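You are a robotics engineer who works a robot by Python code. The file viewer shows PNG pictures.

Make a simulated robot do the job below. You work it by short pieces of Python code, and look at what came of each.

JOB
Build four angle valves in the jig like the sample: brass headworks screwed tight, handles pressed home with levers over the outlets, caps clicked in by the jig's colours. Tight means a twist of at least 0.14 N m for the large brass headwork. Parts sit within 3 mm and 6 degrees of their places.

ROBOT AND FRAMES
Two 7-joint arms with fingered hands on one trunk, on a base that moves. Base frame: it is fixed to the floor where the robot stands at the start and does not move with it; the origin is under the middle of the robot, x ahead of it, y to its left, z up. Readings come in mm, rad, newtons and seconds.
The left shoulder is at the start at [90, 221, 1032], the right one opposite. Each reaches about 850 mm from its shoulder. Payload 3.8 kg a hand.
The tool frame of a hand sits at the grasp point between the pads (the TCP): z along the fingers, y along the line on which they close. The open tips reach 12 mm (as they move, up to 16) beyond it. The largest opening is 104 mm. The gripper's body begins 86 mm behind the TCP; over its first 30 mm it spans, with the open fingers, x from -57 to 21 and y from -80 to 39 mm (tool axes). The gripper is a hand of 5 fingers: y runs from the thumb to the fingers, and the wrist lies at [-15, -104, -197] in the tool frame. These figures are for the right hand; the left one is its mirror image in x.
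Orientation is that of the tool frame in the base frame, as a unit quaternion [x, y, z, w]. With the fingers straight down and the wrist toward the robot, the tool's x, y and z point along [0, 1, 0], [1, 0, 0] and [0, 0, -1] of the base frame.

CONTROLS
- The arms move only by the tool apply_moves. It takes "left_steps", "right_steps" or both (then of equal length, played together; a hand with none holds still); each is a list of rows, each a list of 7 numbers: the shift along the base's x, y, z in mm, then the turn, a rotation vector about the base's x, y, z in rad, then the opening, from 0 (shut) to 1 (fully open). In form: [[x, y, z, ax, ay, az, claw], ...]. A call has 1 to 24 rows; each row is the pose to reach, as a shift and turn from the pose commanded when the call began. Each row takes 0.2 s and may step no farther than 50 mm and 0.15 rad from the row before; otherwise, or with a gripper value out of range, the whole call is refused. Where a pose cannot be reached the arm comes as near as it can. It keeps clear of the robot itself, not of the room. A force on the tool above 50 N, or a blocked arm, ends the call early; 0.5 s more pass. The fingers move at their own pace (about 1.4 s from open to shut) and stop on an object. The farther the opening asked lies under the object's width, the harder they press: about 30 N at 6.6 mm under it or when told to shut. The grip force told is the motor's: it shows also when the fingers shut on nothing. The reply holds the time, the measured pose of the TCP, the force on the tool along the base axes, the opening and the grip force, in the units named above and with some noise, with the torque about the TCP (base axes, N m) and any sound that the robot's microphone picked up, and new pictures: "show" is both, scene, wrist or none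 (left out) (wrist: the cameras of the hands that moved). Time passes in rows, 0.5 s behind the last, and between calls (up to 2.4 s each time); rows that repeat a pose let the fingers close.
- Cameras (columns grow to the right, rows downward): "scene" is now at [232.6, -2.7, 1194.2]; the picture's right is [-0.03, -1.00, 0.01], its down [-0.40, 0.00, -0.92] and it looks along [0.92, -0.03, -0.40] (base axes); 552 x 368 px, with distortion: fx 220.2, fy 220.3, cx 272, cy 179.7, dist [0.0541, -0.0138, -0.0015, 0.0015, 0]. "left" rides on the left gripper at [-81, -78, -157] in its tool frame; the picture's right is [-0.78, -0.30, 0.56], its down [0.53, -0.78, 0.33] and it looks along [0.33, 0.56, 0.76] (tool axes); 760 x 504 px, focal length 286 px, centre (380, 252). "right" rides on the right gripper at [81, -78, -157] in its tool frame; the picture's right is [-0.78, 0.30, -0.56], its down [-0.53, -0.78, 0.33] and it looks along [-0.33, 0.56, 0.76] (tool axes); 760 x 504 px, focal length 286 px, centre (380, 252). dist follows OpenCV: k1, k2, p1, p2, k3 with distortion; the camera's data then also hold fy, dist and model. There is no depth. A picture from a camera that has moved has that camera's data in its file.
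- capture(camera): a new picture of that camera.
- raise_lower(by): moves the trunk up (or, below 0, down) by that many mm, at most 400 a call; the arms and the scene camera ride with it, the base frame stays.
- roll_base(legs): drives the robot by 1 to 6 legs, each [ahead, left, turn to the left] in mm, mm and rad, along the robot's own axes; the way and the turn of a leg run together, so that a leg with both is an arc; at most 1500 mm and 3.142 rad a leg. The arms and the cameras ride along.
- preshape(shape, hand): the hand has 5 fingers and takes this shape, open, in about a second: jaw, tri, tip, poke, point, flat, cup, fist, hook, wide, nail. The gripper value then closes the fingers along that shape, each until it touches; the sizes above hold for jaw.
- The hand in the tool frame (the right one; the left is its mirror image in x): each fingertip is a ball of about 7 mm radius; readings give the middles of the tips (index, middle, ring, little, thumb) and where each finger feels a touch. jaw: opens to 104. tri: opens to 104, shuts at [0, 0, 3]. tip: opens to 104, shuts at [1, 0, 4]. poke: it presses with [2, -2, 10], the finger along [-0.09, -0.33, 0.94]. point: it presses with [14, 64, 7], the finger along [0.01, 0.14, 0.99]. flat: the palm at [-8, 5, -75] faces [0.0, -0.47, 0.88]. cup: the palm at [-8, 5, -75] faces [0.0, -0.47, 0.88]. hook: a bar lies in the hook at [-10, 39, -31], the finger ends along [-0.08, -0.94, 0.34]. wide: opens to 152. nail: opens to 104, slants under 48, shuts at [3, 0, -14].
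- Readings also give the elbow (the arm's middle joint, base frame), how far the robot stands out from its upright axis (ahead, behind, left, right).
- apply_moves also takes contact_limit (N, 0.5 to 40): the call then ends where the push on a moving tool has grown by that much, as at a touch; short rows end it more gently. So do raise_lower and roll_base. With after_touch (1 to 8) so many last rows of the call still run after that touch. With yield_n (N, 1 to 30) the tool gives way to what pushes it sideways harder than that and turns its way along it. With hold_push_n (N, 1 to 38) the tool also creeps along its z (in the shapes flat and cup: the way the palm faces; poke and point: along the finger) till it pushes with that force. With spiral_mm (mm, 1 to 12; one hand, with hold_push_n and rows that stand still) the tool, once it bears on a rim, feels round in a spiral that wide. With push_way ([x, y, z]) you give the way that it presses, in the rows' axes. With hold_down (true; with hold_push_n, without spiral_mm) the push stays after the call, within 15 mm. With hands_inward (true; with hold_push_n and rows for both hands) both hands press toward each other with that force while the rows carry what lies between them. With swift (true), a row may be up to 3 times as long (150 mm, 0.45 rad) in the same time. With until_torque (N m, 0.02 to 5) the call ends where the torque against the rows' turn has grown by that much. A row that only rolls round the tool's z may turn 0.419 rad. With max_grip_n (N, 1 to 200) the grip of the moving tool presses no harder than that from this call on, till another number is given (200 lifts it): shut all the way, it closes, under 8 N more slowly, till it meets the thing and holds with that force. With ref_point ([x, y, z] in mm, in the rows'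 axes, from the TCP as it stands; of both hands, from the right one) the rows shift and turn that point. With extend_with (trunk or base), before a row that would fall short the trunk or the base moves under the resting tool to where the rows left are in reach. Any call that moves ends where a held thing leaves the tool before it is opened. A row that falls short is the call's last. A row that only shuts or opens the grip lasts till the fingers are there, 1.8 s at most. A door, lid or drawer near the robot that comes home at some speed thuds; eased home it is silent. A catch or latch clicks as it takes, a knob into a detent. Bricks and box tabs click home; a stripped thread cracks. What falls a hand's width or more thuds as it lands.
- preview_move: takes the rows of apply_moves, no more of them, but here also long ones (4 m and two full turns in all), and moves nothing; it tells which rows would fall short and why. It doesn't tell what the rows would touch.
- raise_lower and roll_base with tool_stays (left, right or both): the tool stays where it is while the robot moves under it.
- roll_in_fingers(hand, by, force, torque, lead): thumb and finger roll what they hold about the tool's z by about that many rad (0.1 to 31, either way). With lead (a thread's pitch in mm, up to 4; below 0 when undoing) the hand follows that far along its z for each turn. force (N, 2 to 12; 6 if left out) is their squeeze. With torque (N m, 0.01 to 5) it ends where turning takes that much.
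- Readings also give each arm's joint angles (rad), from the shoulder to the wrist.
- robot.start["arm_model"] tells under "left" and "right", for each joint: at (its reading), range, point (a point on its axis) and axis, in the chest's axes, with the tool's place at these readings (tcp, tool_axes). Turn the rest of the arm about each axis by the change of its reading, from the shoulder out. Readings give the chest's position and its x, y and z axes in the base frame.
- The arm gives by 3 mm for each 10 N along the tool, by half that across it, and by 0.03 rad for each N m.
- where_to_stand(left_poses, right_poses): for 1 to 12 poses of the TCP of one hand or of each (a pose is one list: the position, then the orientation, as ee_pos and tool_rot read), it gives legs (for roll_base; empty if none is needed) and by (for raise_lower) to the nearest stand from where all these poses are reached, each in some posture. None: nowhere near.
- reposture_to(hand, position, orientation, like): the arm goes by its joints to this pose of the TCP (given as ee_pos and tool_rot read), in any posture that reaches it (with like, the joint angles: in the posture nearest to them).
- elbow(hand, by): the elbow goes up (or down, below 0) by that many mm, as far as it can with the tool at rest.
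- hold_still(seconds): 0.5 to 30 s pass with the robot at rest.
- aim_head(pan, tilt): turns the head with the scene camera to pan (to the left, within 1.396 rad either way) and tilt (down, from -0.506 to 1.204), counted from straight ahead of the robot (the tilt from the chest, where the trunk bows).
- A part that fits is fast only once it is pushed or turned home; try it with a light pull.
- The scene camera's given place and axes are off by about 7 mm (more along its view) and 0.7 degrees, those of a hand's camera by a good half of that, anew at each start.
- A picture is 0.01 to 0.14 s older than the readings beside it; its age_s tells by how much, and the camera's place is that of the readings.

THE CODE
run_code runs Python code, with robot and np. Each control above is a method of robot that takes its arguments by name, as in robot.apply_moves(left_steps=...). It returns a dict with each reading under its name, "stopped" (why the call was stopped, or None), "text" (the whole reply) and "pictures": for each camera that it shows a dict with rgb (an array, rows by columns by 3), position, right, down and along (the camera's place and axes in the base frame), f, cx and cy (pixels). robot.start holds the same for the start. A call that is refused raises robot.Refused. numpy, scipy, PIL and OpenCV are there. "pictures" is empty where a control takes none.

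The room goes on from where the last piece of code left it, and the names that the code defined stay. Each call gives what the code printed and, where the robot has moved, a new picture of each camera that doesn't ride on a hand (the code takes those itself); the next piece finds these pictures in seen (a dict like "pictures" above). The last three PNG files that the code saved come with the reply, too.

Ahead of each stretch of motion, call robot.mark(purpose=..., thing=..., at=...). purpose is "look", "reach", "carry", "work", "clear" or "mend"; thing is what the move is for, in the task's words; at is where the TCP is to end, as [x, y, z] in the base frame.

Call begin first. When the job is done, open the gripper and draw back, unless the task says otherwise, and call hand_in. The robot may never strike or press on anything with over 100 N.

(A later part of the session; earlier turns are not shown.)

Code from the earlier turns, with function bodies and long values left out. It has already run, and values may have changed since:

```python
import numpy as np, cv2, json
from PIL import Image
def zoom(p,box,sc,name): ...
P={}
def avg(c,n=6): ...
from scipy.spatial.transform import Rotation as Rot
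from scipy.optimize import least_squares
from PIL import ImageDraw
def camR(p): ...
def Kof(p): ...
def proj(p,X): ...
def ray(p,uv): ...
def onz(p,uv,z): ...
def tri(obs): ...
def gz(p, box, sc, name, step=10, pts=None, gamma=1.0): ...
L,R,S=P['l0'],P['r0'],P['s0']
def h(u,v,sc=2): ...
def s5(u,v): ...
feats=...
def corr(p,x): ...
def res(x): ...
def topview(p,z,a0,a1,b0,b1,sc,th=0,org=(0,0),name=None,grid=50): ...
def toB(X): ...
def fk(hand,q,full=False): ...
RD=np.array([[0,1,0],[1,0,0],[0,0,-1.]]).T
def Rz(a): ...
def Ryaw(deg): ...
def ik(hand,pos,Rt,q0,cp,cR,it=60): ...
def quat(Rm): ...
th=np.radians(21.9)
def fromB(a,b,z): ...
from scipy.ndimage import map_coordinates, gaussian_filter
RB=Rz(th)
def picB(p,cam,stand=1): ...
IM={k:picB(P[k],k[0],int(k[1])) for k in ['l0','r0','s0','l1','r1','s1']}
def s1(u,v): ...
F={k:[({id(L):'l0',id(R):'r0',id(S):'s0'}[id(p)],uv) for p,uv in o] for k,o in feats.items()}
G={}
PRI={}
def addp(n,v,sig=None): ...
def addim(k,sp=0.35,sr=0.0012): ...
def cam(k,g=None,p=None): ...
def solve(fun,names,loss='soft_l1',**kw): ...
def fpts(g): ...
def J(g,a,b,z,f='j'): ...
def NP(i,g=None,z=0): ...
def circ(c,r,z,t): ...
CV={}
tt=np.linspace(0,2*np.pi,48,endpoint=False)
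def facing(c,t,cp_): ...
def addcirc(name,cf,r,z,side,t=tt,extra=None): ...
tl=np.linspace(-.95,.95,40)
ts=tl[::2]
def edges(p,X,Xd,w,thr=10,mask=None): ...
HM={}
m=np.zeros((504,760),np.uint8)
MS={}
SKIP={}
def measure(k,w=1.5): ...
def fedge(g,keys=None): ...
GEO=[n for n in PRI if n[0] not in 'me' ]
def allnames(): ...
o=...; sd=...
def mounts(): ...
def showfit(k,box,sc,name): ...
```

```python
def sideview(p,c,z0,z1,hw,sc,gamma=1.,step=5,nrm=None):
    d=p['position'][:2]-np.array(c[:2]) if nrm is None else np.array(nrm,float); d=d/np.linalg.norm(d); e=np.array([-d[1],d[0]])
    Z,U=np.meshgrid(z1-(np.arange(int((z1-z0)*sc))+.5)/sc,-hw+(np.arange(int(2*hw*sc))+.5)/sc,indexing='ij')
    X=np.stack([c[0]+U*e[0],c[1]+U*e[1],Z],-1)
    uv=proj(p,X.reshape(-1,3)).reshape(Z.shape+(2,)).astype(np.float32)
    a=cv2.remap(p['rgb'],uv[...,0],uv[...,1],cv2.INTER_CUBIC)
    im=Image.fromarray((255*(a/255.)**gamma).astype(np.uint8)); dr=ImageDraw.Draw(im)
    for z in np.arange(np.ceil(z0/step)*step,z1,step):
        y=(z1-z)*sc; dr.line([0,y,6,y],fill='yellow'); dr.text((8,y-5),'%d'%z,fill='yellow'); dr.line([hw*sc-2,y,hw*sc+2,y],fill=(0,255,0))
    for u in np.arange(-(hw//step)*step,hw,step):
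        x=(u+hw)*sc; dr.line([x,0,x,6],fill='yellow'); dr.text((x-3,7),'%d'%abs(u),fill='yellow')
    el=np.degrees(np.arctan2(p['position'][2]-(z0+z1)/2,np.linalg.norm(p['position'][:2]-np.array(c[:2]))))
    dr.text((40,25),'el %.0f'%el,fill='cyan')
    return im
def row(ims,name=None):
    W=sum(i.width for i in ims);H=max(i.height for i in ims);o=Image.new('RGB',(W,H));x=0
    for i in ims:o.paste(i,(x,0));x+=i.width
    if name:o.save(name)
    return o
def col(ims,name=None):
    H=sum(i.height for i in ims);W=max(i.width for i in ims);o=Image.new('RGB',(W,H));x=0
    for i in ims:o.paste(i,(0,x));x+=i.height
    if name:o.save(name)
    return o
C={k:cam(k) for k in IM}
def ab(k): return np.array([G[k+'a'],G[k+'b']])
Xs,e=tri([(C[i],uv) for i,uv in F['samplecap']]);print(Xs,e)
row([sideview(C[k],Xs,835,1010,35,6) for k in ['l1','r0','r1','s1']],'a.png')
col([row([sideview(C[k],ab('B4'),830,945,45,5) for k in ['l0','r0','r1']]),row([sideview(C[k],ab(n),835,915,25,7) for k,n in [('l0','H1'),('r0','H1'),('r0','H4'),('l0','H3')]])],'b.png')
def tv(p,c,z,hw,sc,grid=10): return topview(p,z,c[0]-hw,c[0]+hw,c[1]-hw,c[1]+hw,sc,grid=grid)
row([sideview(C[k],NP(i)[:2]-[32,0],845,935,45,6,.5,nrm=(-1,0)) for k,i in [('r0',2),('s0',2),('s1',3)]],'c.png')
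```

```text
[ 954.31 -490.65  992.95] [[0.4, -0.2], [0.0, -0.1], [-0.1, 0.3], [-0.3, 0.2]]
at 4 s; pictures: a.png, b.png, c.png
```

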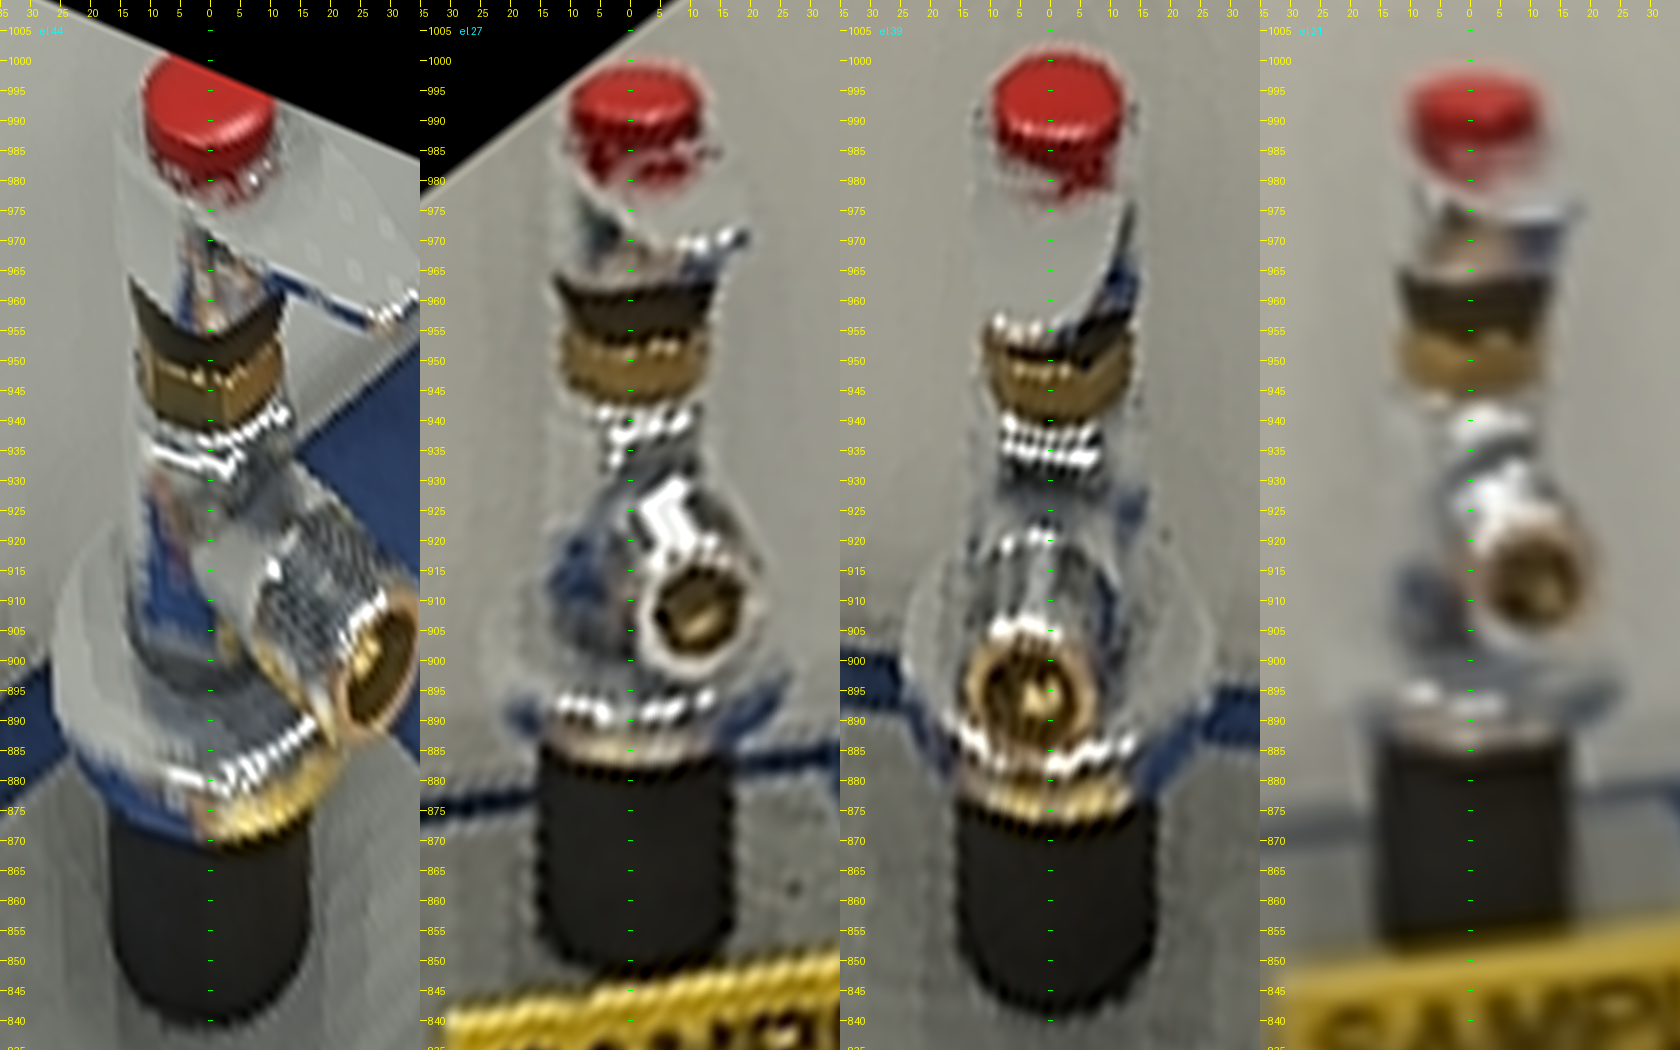

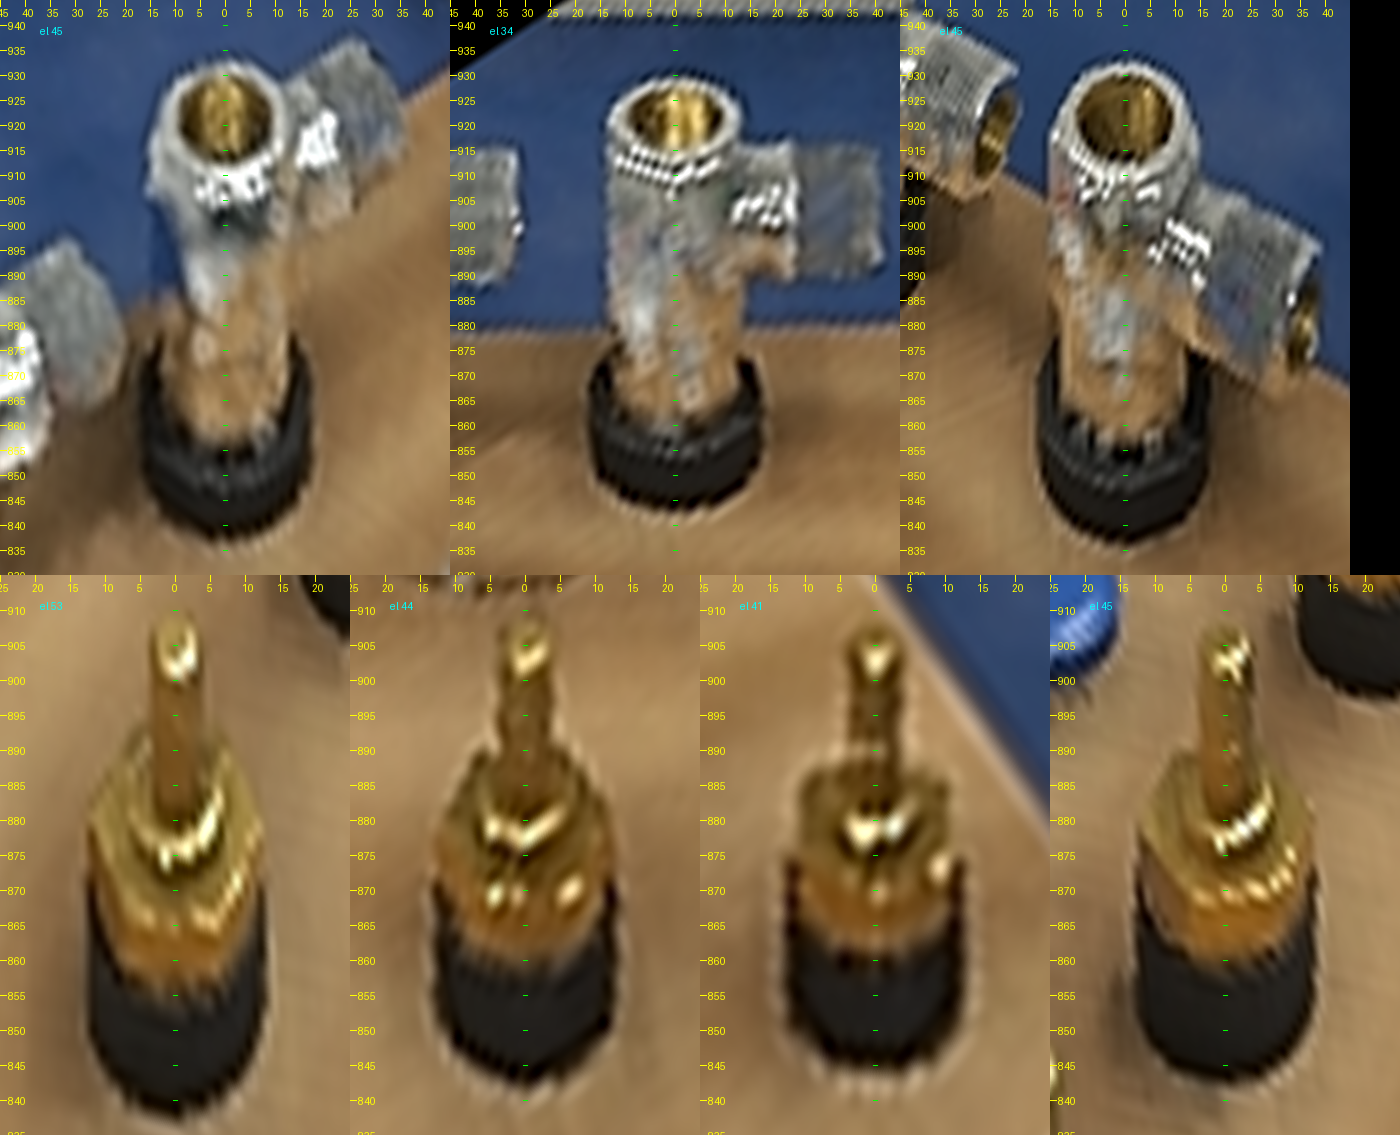

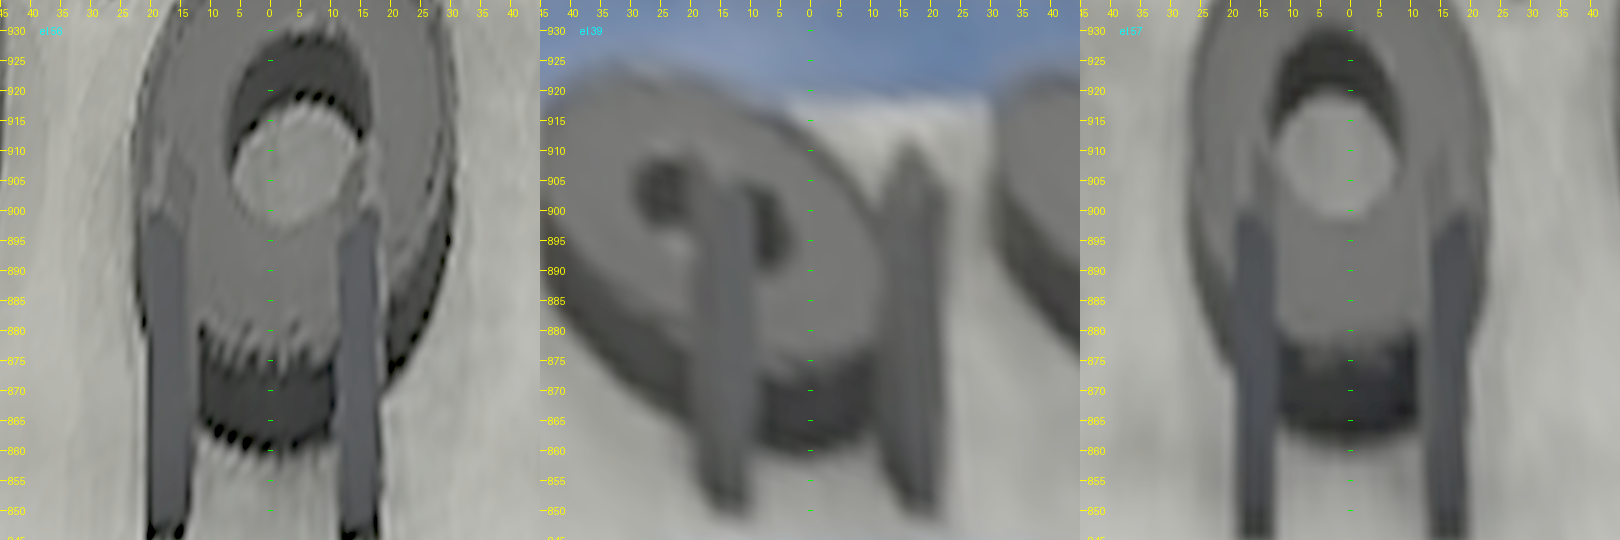

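```python
for k,(a,b) in dict(F1=(795,-138),F2=(717,-188),F3=(778,-353),F4=(806,-515)).items(): addp(k+'a',a,5);addp(k+'b',b,5)
for n,v in dict(rf1=25,zf1=862,rf0=26,zf0=856,rfh=13,zfh=864).items(): addp(n,v,3)
for i in range(1,5):
    cf=lambda g,k='F%d'%i:np.array([g[k+'a'],g[k+'b']])
    addcirc('F%dt'%i,cf,'rf1','zf1','far');addcirc('F%dh'%i,cf,'rfh','zfh','all')
fn=[n for n in PRI if n[0]=='F' or n[:2] in('rf','zf')]
for w in [3,2,1.25]:
    for k in IM: measure(k,w)
    o,_=solve(fedge,fn,max_nfev=12)
print({n:round(float(G[n]),2) for n in fn})
DD={'D1':[('l0',h(1073,353)),('r0',h(406,134)),('l1',h(1163,623)),('r1',h(58,195)),('s1',s1(580,567))],
'D2':[('l0',h(993,306)),('r0',h(446,75)),('l1',h(1100,502)),('r1',h(212,146)),('s1',s1(636,452))],
'D3':[('l0',h(1133,157)),('r0',h(615,179)),('l1',h(1371,386)),('r1',h(425,313)),('s1',s1(967,471))],
'D4':[('l0',h(1068,148)),('r0',h(620,135)),('l1',h(1287,326)),('r1',h(474,267)),('s1',s1(955,404))]}
DP={}
for k,o in DD.items():
    DP[k],e=tri([(C[i],uv) for i,uv in o]);print(k,DP[k],e)
col([row([tv(C[i],DP[k],DP[k][2],50,4) for k in DD]) for i in ['l1','r1']],'a.png')
col([row([sideview(C[i],DP['D3'],838,905,45,5.5,nrm=(-1,0)) for i in ['r0','s0','s1']]),row([sideview(C[i],DP['D1'],838,905,45,5.5) for i in ['r0','s0','r1']])],'b.png')
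col([row([sideview(C[i],ab(n),825,895,35,7) for i,n in [('r0','F2'),('s0','F2'),('r1','F3')]]),row([sideview(C[i],ab(n),840,880,20,12) for i,n in [('r0','C1'),('s0','C1'),('r1','C2')]])],'c.png')
```

```text
{'F1a': 794.39, 'F1b': -138.58, 'F2a': 717.56, 'F2b': -188.18, 'F3a': 778.65, 'F3b': -352.83, 'F4a': 807.78, 'F4b': -516.8, 'rf1': 25.38, 'zf1': 860.36, 'rf0': 26.0, 'zf0': 856.0, 'rfh': 13.08, 'zfh': 863.99}
D1 [ 716.28 -257.79  887.11] [[-0.2, 0.5], [-0.7, -0.4], [1.1, 0.5], [1.0, -0.2], [0.4, -0.2]]
D2 [ 798.97 -271.42  887.45] [[-0.1, -0.2], [0.1, 0.2], [-0.5, 1.3], [0.6, -0.2], [0.4, -0.2]]
D3 [ 780.49 -418.46  888.28] [[0.1, 0.4], [0.2, -0.3], [-0.4, 0.9], [0.4, -0.3], [0.3, -0.1]]
D4 [ 838.08 -418.48  888.78] [[-0.7, 0.1], [0.2, 1.2], [0.1, 0.2], [-0.6, -0.4], [0.3, -0.5]]
at 4 s; pictures: a.png, b.png, c.png
```

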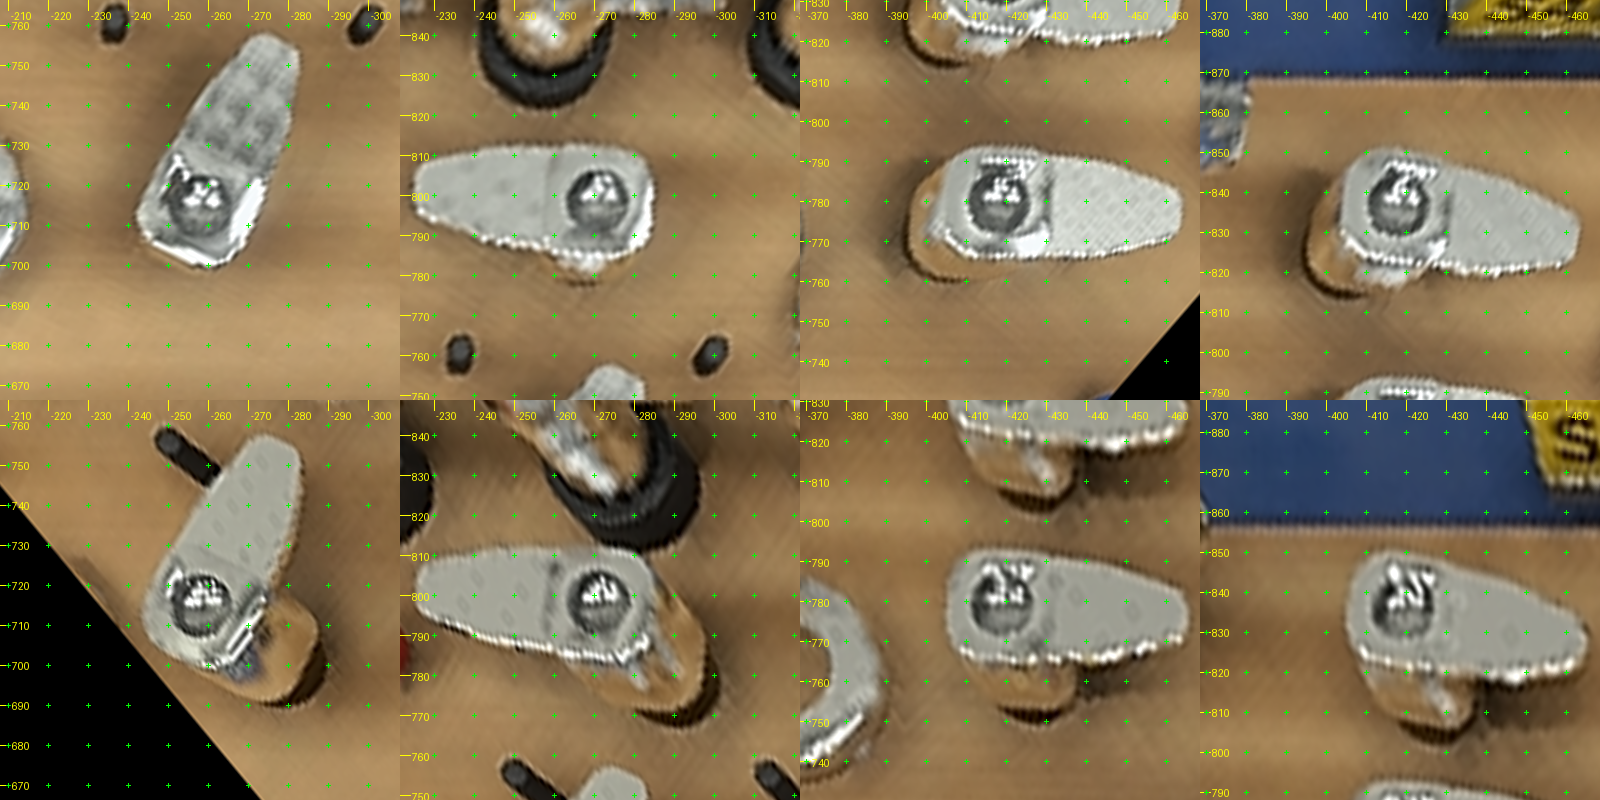

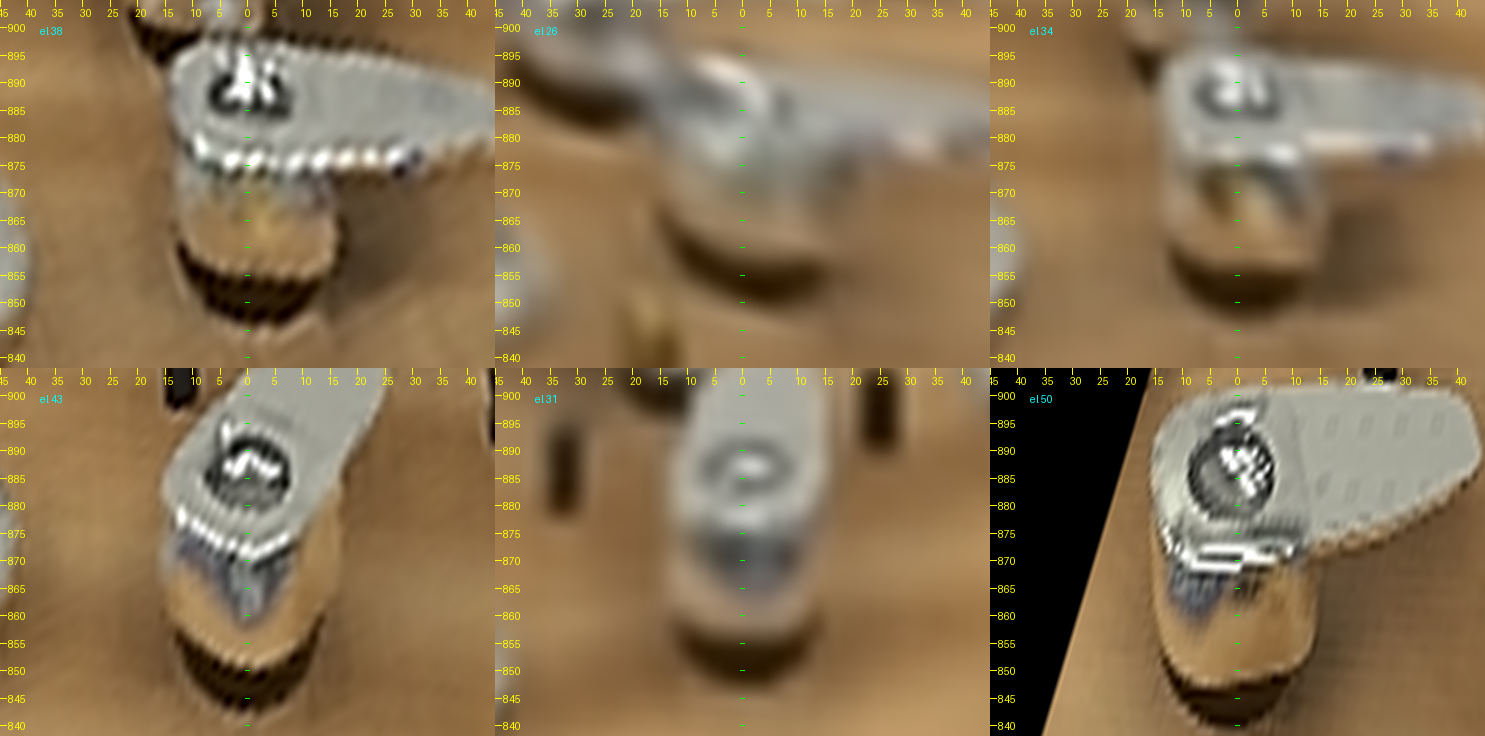

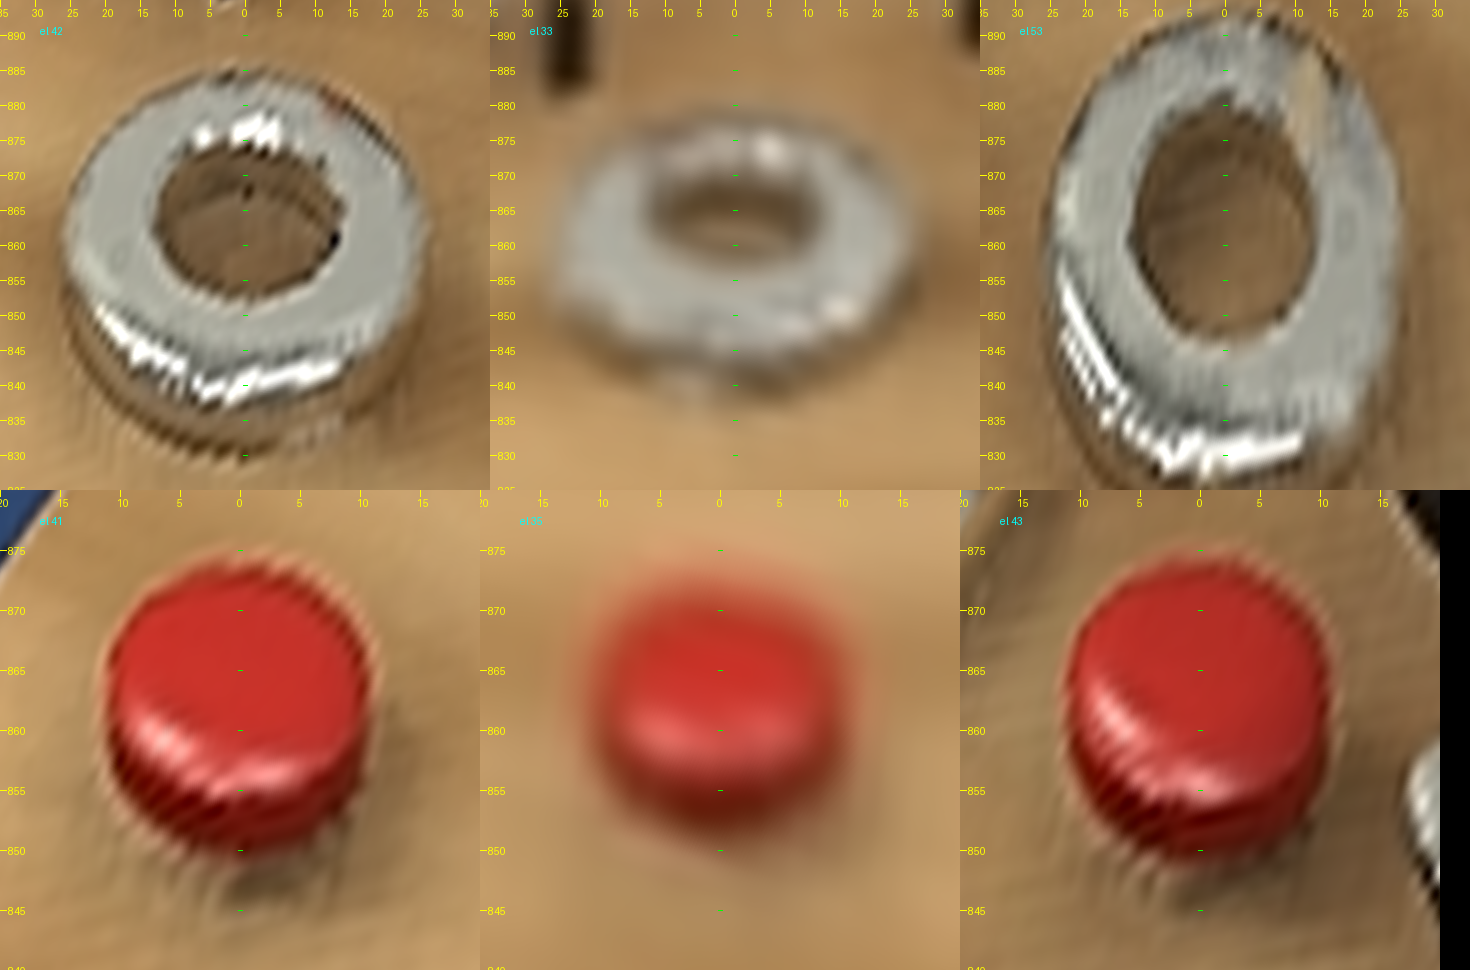

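```python
def toW(p): return (RB@np.array(p,float))
def mark(purpose,thing,atB): robot.mark(purpose=purpose,thing=thing,at=[float(round(x,1)) for x in toW(atB)])
mark('reach','flanges',[717.6,-188.2,866])
r=robot.preshape(shape='tri',hand='left');print(r['text'])
mark('reach','flanges',[778.6,-352.8,866])
r=robot.preshape(shape='tri',hand='right');print(r['text'])
pl=robot.capture(camera='left')['pictures']['left'];pr=robot.capture(camera='right')['pictures']['right']
print(pl['position'],pr['position'])
row([gz(pl,(200,150,500,450),2.5,None,50),gz(pr,(260,150,560,450),2.5,None,50)],'a.png')
```

```text
time: 5.0
left_ee_pos: [734.0, 141.7, 1147.4]
left_tool_rot: [0.564, 0.826, 0.0, 0.0]
left_ft_force: [0.1, 0.3, -0.8]
left_wrist_torque: [0.03, 0.01, -0.01]
left_grip_width: 101.8
left_grasp_force: 0.1
left_shape: tri
left_fingertips: [[-8.2, 58.0, 2.9], [8.8, 58.9, 4.6], [26.1, -7.7, -50.8], [37.2, -9.1, -55.7], [-0.3, -59.3, 3.0]]
left_joint angles: [1.969, 0.581, -0.712, 1.471, 1.026, -2.011, 0.571]
left_elbow: [447.3, 200.4, 1083.8]
right_ee_pos: [792.1, -349.9, 1118.9]
right_tool_rot: [0.564, 0.826, 0.0, 0.0]
right_ft_force: [-0.1, 0.7, 0.0]
right_wrist_torque: [-0.04, 0.01, 0.03]
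right_grip_width: 103.7
right_grasp_force: 0.1
right_shape: jaw
right_fingertips: [[6.5, 57.8, 3.0], [-10.5, 59.5, 4.7], [-27.9, 58.8, -0.3], [-42.8, 57.1, -19.1], [0.0, -58.6, 2.2]]
right_joint angles: [1.908, 1.063, -0.667, 1.963, -1.702, 2.011, -2.398]
right_elbow: [663.8, -608.8, 1065.8]
trunk travel left (down, up): [-125.0, 331.0]
robot x, y, heading: [266.6, -264.1, 0.37]
stands out: [661.0, 392.0, 445.0, 546.0]
chest position: [311.8, -242.9, 1043.0]
chest axes: [[0.8938, 0.3483, -0.2825], [-0.3631, 0.9318, 0.0], [0.2633, 0.1026, 0.9593]]
head pan, tilt: [0.0, 0.497]
time: 5.9
left_ee_pos: [734.0, 141.7, 1147.4]
left_tool_rot: [0.564, 0.826, -0.001, 0.0]
left_ft_force: [0.5, 0.0, -0.1]
left_wrist_torque: [0.0, 0.01, -0.02]
left_grip_width: 101.8
left_grasp_force: 0.1
left_shape: tri
left_fingertips: [[-8.2, 58.0, 2.9], [8.8, 58.9, 4.6], [24.8, -6.5, -54.7], [35.9, -8.9, -61.4], [0.5, -60.3, 1.9]]
left_joint angles: [1.969, 0.581, -0.712, 1.471, 1.026, -2.011, 0.571]
left_elbow: [447.3, 200.4, 1083.8]
right_ee_pos: [792.1, -349.9, 1118.9]
right_tool_rot: [0.564, 0.826, 0.0, 0.0]
right_ft_force: [0.0, 0.0, 0.1]
right_wrist_torque: [-0.03, -0.03, -0.01]
right_grip_width: 102.1
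right_grasp_force: 0.0
right_shape: tri
right_fingertips: [[7.8, 58.2, 3.0], [-9.4, 58.1, 3.3], [-26.6, -6.5, -50.0], [-36.9, -8.9, -55.9], [0.0, -58.6, 2.2]]
right_joint angles: [1.908, 1.063, -0.667, 1.963, -1.703, 2.011, -2.398]
right_elbow: [663.8, -608.8, 1065.8]
trunk travel left (down, up): [-125.0, 331.0]
robot x, y, heading: [266.6, -264.1, 0.37]
stands out: [661.0, 392.0, 445.0, 546.0]
chest position: [311.8, -242.9, 1043.0]
chest axes: [[0.8938, 0.3483, -0.2825], [-0.3631, 0.9318, 0.0], [0.2633, 0.1026, 0.9593]]
head pan, tilt: [0.0, 0.497]
[ 689.6   37.2 1304.1] [ 688.7 -301.7 1277.3]
at 6 s; pictures: scene, a.png
```

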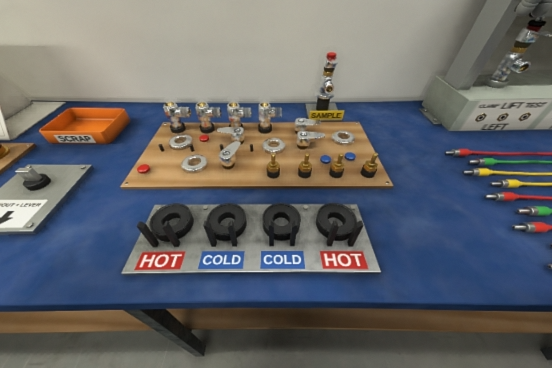

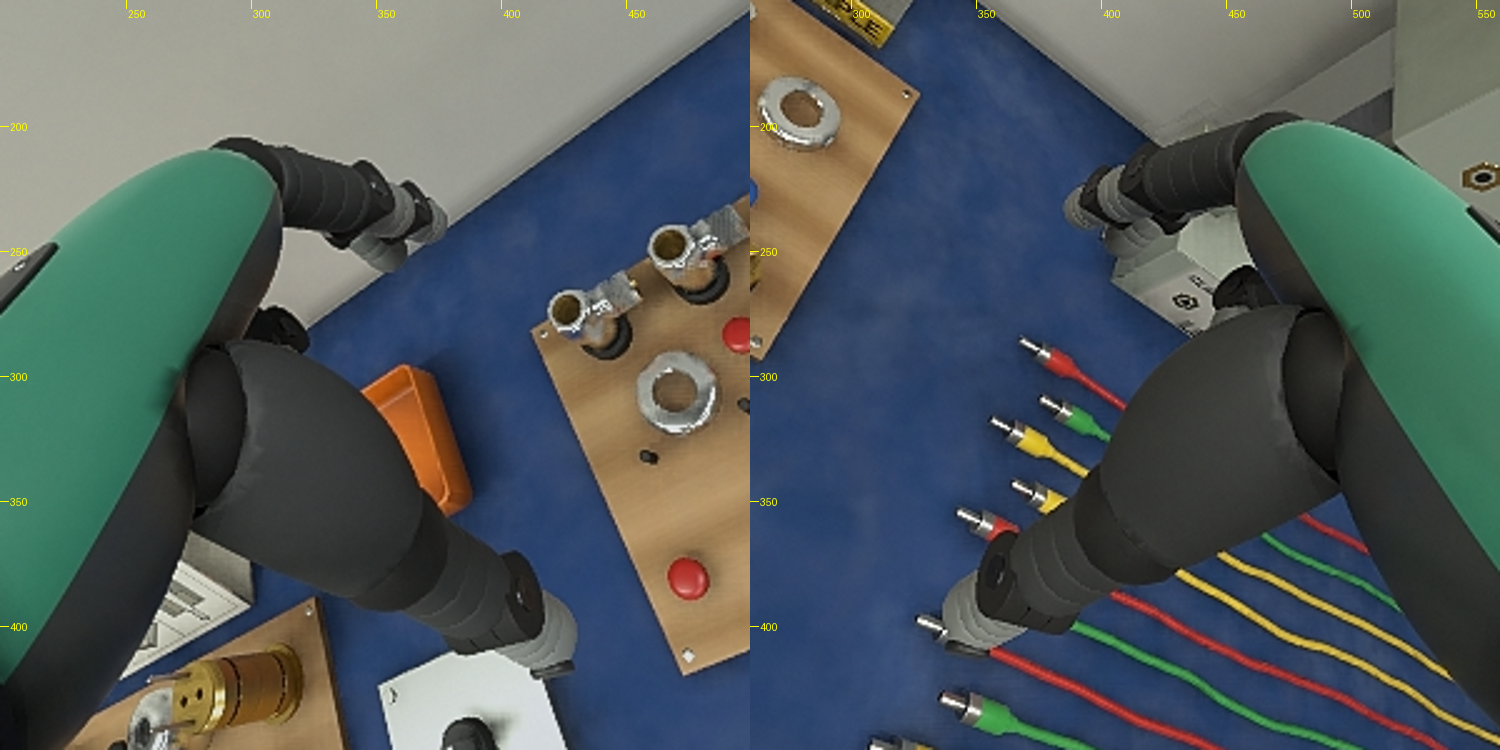

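```python
def orth(M): U,_,Vt=np.linalg.svd(M); return U@Vt
MR={'left':orth(np.array([[-.7758,-.2955,.5574],[.5344,-.7775,.3317],[.3353,.5553,.7611]])),
    'right':orth(np.array([[-.7758,.2955,-.5574],[-.5344,-.7775,.3317],[-.3353,.5553,.7611]]))}
MP={'left':np.array([-81.,-78,-157]),'right':np.array([81.,-78,-157])}
LOG=[]; OPEN={'left':1.0,'right':1.0}; LAST={'r':r}
def toolfrom(p,hand):   # p: picture in bench frame
    Rt=camR(p).T@MR[hand]; return p['position']-Rt@MP[hand],Rt
def pose(hand):
    return toolfrom(picB(robot.capture(camera=hand)['pictures'][hand],hand[0]),hand)
def yawtilt(Rt):
    v=Rot.from_matrix(Rt@RD.T); y=np.degrees(np.arctan2(Rt[1,1],Rt[0,1])); return y,np.degrees(Rt[:2,2])
def rep(r,hand,tips=True):
    LAST['r']=r; p,Rt=pose(hand); pe=RB.T@np.array(r[hand+'_ee_pos']); Re=RB.T@Rot.from_quat(r[hand+'_tool_rot']).as_matrix()
    LOG.append((hand,Rt.T@(pe-p),Rot.from_matrix(Rt.T@Re).as_rotvec()))
    y,tl=yawtilt(Rt)
    print('%s t=%.1f stop=%s pos'%(hand,r['time'],r['stopped']),p,'read',pe,'yaw %.1f'%y,'tilt',tl,'F',RB.T@np.array(r[hand+'_ft_force']),'T',RB.T@np.array(r[hand+'_wrist_torque']),'w',r[hand+'_grip_width'],'g',r[hand+'_grasp_force'])
    if tips: print('   tips',r[hand+'_fingertips'],'q',r[hand+'_joint angles'])
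    std=('time','left_ee','left_tool','left_ft','left_wrist','left_grip_w','left_grasp','left_shape','left_fingertips','left_joint','left_elbow','right_ee','right_tool','right_ft','right_wrist','right_grip_w','right_grasp','right_shape','right_fingertips','right_joint','right_elbow','trunk','robot x','stands','chest','head pan')
    for l in r['text'].split('\n'):
        if not l.startswith(std): print('   >',l)
    return p,Rt
def curve(pts,rad=35):
    pts=[np.array(p,float) for p in pts]; out=[pts[0]]
    for i in range(1,len(pts)-1):
        a,b,c=pts[i-1],pts[i],pts[i+1]; la,lc=np.linalg.norm(a-b),np.linalg.norm(c-b)
        if la<1e-6 or lc<1e-6: out.append(b); continue
        ra=min(rad,la*.5);rc=min(rad,lc*.5); p0=b+(a-b)/la*ra;p1=b+(c-b)/lc*rc
        out+=[(1-t)**2*p0+2*t*(1-t)*b+t*t*p1 for t in np.linspace(0,1,12)]
    out.append(pts[-1]); out=np.array(out); sL=np.r_[0,np.cumsum(np.linalg.norm(np.diff(out,axis=0),axis=1)+1e-9)]
    return lambda u:np.array([np.interp(u*sL[-1],sL,out[:,j]) for j in range(3)]),sL[-1]
def sstep(u,a,b): x=np.clip((u-a)/(b-a),0,1); return .5*x+.5*x*x*(3-2*x)
def plan(hand,pts,Rt=None,op=None,step=42,rot=(0,1),opw=(0,1),n=None,dyaw=None,rad=35,start=None,ease=.7):
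    p0,R0=start or pose(hand); f,Lg=curve([p0]+list(pts),rad)
    if Rt is None: Rt=R0
    elif np.isscalar(Rt): Rt=Ryaw(Rt)
    rv=Rot.from_matrix(Rt@R0.T).as_rotvec(); o0=OPEN[hand]; op=o0 if op is None else op
    for N in ([n] if n else range(1,60)):
        x=np.arange(N+1)/N; u=(1-ease)*x+ease*(x*x*(3-2*x))
        Pp=np.array([f(ui) for ui in u]); w=np.array([sstep(xi,*rot) for xi in x])
        if np.linalg.norm(np.diff(Pp,axis=0),axis=1).max()<=step and np.diff(w).max()*np.linalg.norm(rv)<=.145: break
    return [list(map(float,np.r_[RB@(Pp[i]-p0),RB@(rv*w[i]),o0+(op-o0)*sstep(x[i],*opw)])) for i in range(1,N+1)]
def run(hand,rows,tips=True,**kw):
    r=robot.apply_moves(**{hand+'_steps':rows},**kw); OPEN[hand]=rows[-1][6]; rep(r,hand,tips); return r
def prev(hand,rows):
    t=robot.preview_move(**{hand+'_steps':rows})['text']; print('preview:',len(rows),t[:400]); return t
NI={'l':2,'r':2,'s':2}
def shot(c,skip=(),fit=True,n=3):
    k=c[0]+str(NI[c[0]]); NI[c[0]]+=1
    IM[k]=picB(avg(c,n),c[0]); addim(k,.15,.0005); SKIP[k]=tuple(skip)+tuple(GONE); return k
GONE=[]
for hnd in ['left','right']: rep(r,hnd,False)
rows=plan('left',[[717.6,-188.2,905]],-20,.64); prev('left',rows)
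mark('reach','flange',[717.6,-188.2,905]); r=run('left',rows)
k=shot('left'); print(k); gz(IM[k],(0,0,760,504),2,'a.png',50)
```

```text
left t=5.9 stop=None pos [ 732.41 -142.73 1146.92] read [ 733.88 -142.3  1147.4 ] yaw -0.6 tilt [-0.07 -0.06] F [ 0.46 -0.19 -0.1 ] T [ 0.    0.01 -0.02] w 101.8 g 0.1
right t=5.9 stop=None pos [ 603.37 -618.85 1120.3 ] read [ 604.43 -620.09 1118.9 ] yaw -0.7 tilt [-0.03 -0.02] F [0.  0.  0.1] T [-0.04 -0.02 -0.01] w 102.1 g 0.0
preview: 8 every row is in reach
left fingertips at the last pose, as now bent (base frame): [[794.0, 88.0, 903.0], [794.0, 105.0, 902.0], [728.0, 119.0, 961.0], [726.0, 130.0, 967.0], [676.0, 92.0, 904.0]]
left t=8.0 stop=None pos [ 717.71 -188.37  904.69] read [ 718.58 -187.88  903.8 ] yaw -20.0 tilt [0.16 0.02] F [ 0.97  0.26 -0.4 ] T [0.04 0.03 0.  ] w 57.6 g 0.1
   tips [[-8.3, 36.6, 4.1], [9.3, 36.9, 3.7], [25.5, -7.6, -55.6], [35.4, -8.1, -62.1], [0.7, -33.3, 2.6]] q [1.459, 0.916, -0.901, 1.972, 1.115, -1.438, 0.564]
   > left joints allow a turn about the tool's z of: [2.967, -2.793]
l2
at 8 s; pictures: scene, a.png
```

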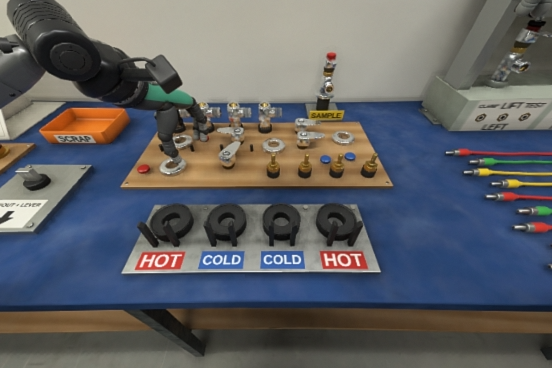

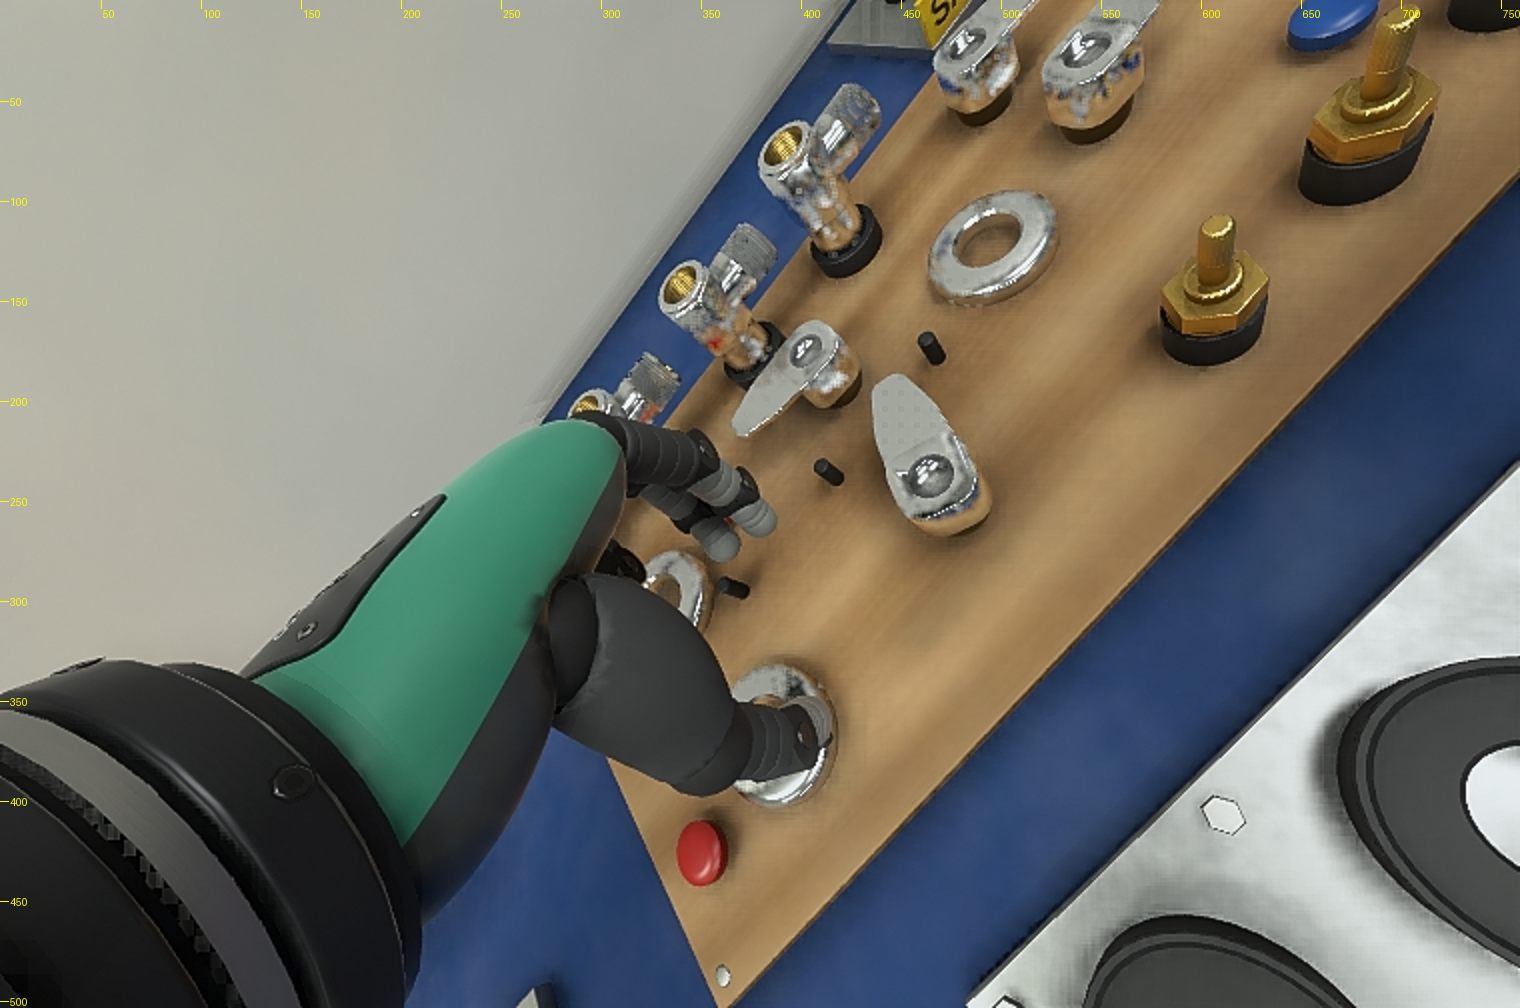

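```python
m=np.zeros((504,760),np.uint8); cv2.fillPoly(m,[np.array([(0,320),(120,320),(280,195),(385,215),(420,290),(440,385),(440,430),(380,425),(280,400),(220,470),(220,504),(0,504)])],1)
for k_ in IM:
    if k_[1:] in '01': IM[k_]['mask']=HM[k_[0]]
HM['l']=m>0; HM['r']=HM['l'][:,::-1].copy()
def enames(k): return ['e%s_%d'%(k,i) for i in range(6)]
def locate(k,ws=(4,2,1.25)):
    old={n:PRI[n] for n in enames(k)}
    for i,n in enumerate(enames(k)): PRI[n]=(0,2 if i<3 else .005)
    for w in ws:
        measure(k,w); o,_=solve(lambda g:fedge(g,[k]),enames(k),max_nfev=15)
    PRI.update(old); r_=fedge(G,[k])
    p=cam(k); p0=cam(k,{n:(0 if n[0]=='e' else v) for n,v in G.items()})
    msg='%s n=%d med=%.2f'%(k,len(r_),np.median(abs(r_))*.35)
    if k[0]!='s':
        hand={'l':'left','r':'right'}[k[0]]; t,_=toolfrom(IM[k],hand)
        X=p['position']+camR(p).T@(camR(p0)@(t-p0['position'])); msg+=' tcp by picture minus by arm '+str(X-t)
    print(msg)
from scipy.sparse import lil_matrix
def bundle(keys=None,it=4,fixed=()):
    # Gauss-Newton with per-picture numeric Jacobians
    global sd
    keys=keys or [k for k in MS if MS[k]]
    glob=[n for n in PRI if n[0]!='e' and n not in fixed]; names=glob+[n for k in keys for n in enames(k)]; ix={n:i for i,n in enumerate(names)}
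    for _ in range(it):
        A=np.diag([1/PRI[n][1]**2 for n in names]); b=np.array([(PRI[n][0]-G[n])/PRI[n][1]**2 for n in names])
        for k in keys:
            r0=fedge(G,[k]); w=1/(1+r0*r0/2)*WT; loc=[n for n in glob if not(n[0]=='m' and n[1]!=k[0])]+enames(k); Jm=[]
            for n in loc:
                g=dict(G); e_=PRI[n][1]*1e-3; g[n]+=e_; Jm.append((fedge(g,[k])-r0)/e_)
            Jm=np.array(Jm); I=[ix[n] for n in loc]; A[np.ix_(I,I)]+=(Jm*w)@Jm.T; b[I]-=(Jm*w)@r0
        Ci=np.linalg.inv(A); dx=Ci@b
        for n,d_ in zip(names,dx): G[n]+=d_
    sd=dict(zip(names,np.sqrt(np.diag(Ci))))
    mounts(); print({n:(round(float(G[n]),2),round(float(sd[n]),2)) for n in ['ja','jb','zj','zb','sp'] if n in sd})
WT=.5
for k_ in ['l0','l1','r0','r1','s0','s1']:
    for i,n in enumerate(enames(k_)): PRI[n]=(0,.2 if i<3 else .0006)
locate('l2'); bundle()
for k_ in MS: print(k_,np.array([G[n]*(1 if i<3 else 1000) for i,n in enumerate(enames(k_))]))
def tipsB(r,hand,k=None):
    p,Rt=toolfrom(IM[k],hand) if k else pose(hand); return p+np.array(r[hand+'_fingertips'])@Rt.T
def ball(p,X,rad=7,n=40):
    d=X-p['position'];d/=np.linalg.norm(d);e1=np.cross(d,[0,0,1]);e1/=np.linalg.norm(e1);e2=np.cross(d,e1);t=np.linspace(0,2*np.pi,n,endpoint=False)
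    return proj(p,X+rad*(np.outer(np.cos(t),e1)+np.outer(np.sin(t),e2)))
p=cam('l2'); T_=tipsB(r,'left','l2')
gz(p,(310,210,450,410),6,'a.png',pts=np.concatenate([ball(p,T_[i]) for i in (0,1,4)]+[proj(p,circ(ab('F2'),25.4,G['zf1'],tt))]))
print(ab('F2'))
```

```text
l2 n=256 med=0.19 tcp by picture minus by arm [-0.25 -0.82 -1.42]
l [-1.05 -3.6   0.34  3.35 -2.83 -6.56] [0.8  0.67 0.75 1.2  0.88 1.41]
r [-4.4   1.49  0.52 -1.06  3.58 -4.  ] [0.84 0.76 0.93 1.18 0.93 1.52]
s [ 2.47 -2.4   1.51  0.92  3.32 -0.45] [0.9  0.81 0.75 0.76 1.57 1.17]
{'ja': (570.72, 0.61), 'jb': (-319.32, 0.72), 'zj': (857.51, 0.88), 'zb': (857.44, 0.89), 'sp': (85.71, 0.09)}
l0 [-0.22 -0.15 -0.13 -0.69  0.21  0.9 ]
r0 [ 0.06  0.1  -0.02  0.51 -0.1   0.02]
s0 [-0.04  0.18  0.04  0.42  0.13  0.08]
l1 [-0.02  0.19  0.04 -0.12 -0.25 -0.54]
r1 [-0.08 -0.09  0.02 -0.52  0.15 -0.07]
s1 [ 0.05 -0.19 -0.03 -0.41 -0.11 -0.09]
l2 [ 0.13 -0.04  0.05  0.59 -0.01 -0.31]
[ 717.58 -189.06]
at 8 s; pictures: a.png
```

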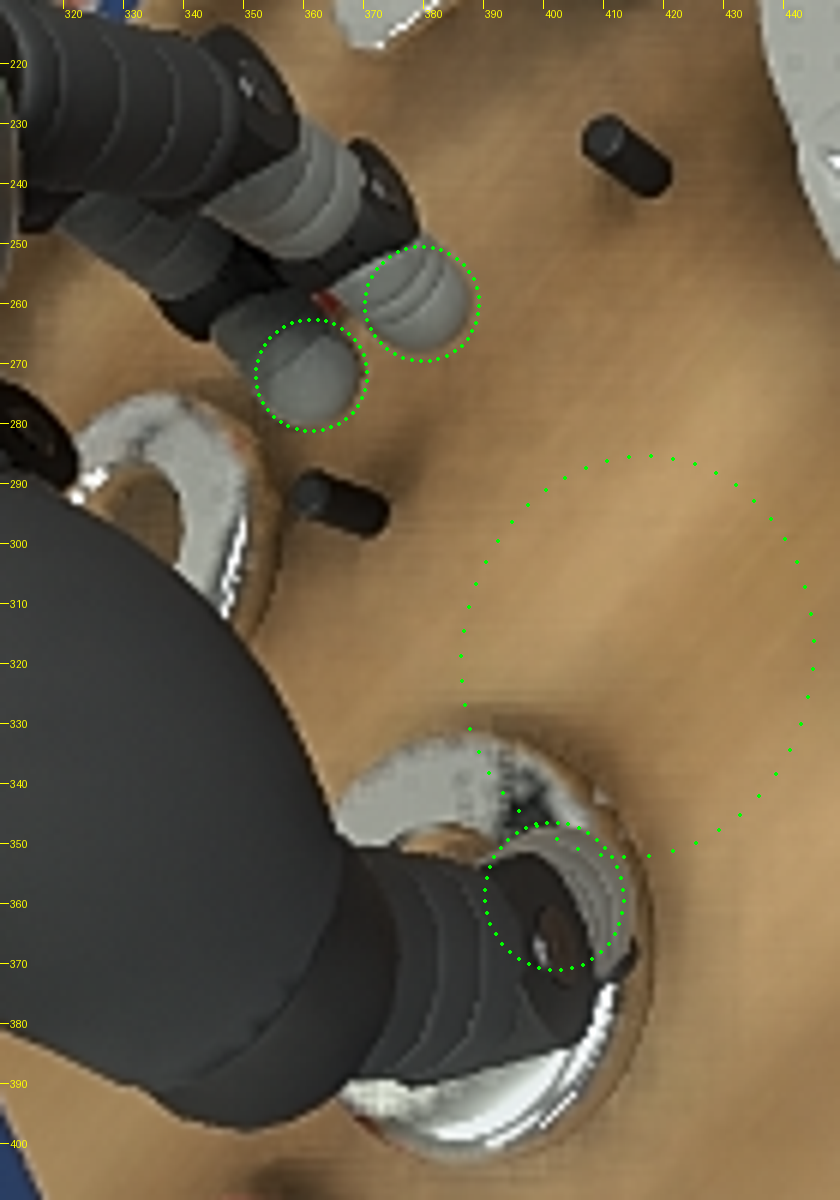

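```python
ks=shot('scene'); 
a=topview(cam('l2'),862,640,900,-420,-60,2.2);b=topview(cam(ks),862,640,900,-420,-60,2.2);c=topview(cam('s1'),862,640,900,-420,-60,2.2)
d_=topview(cam('l1'),862,640,900,-420,-60,2.2)
col([row([a,d_]),row([b,c])],'a.png')
df=np.abs(IM[ks]['rgb'].astype(int)-IM['s1']['rgb'].astype(int)).max(2)
gz(np.stack([np.clip(df*3,0,255).astype(np.uint8)]*3,-1),(0,0,552,368),2.5,'b.png',50)
print(r['text'])
```

```text
time: 8.0
left_ee_pos: [736.8, 93.7, 903.8]
left_tool_rot: [0.696, 0.718, 0.003, 0.0]
left_ft_force: [0.8, 0.6, -0.4]
left_wrist_torque: [0.03, 0.04, 0.0]
left_grip_width: 57.6
left_grasp_force: 0.1
left_shape: tri
left_fingertips: [[-8.3, 36.6, 4.1], [9.3, 36.9, 3.7], [25.5, -7.6, -55.6], [35.4, -8.1, -62.1], [0.7, -33.3, 2.6]]
left_joint angles: [1.459, 0.916, -0.901, 1.972, 1.115, -1.438, 0.564]
left_elbow: [365.2, 246.0, 975.3]
right_ee_pos: [792.1, -349.9, 1119.0]
right_tool_rot: [0.564, 0.826, 0.0, 0.0]
right_ft_force: [-0.2, -0.7, 0.3]
right_wrist_torque: [0.01, 0.0, -0.02]
right_grip_width: 102.1
right_grasp_force: 0.1
right_shape: tri
right_fingertips: [[7.8, 58.2, 3.0], [-9.4, 58.1, 3.3], [-25.0, -8.6, -55.4], [-35.7, -7.5, -61.8], [-0.1, -60.0, 2.9]]
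right_joint angles: [1.908, 1.063, -0.667, 1.963, -1.703, 2.011, -2.398]
right_elbow: [663.8, -608.8, 1065.8]
left joints allow a turn about the tool's z of: [2.967, -2.793]
trunk travel left (down, up): [-125.0, 331.0]
robot x, y, heading: [266.6, -264.1, 0.37]
stands out: [642.0, 392.0, 517.0, 546.0]
chest position: [311.8, -242.9, 1043.2]
chest axes: [[0.8938, 0.3484, -0.2823], [-0.3631, 0.9317, 0.0001], [0.263, 0.1024, 0.9593]]
head pan, tilt: [0.0, 0.497]
at 8 s; pictures: a.png, b.png
```

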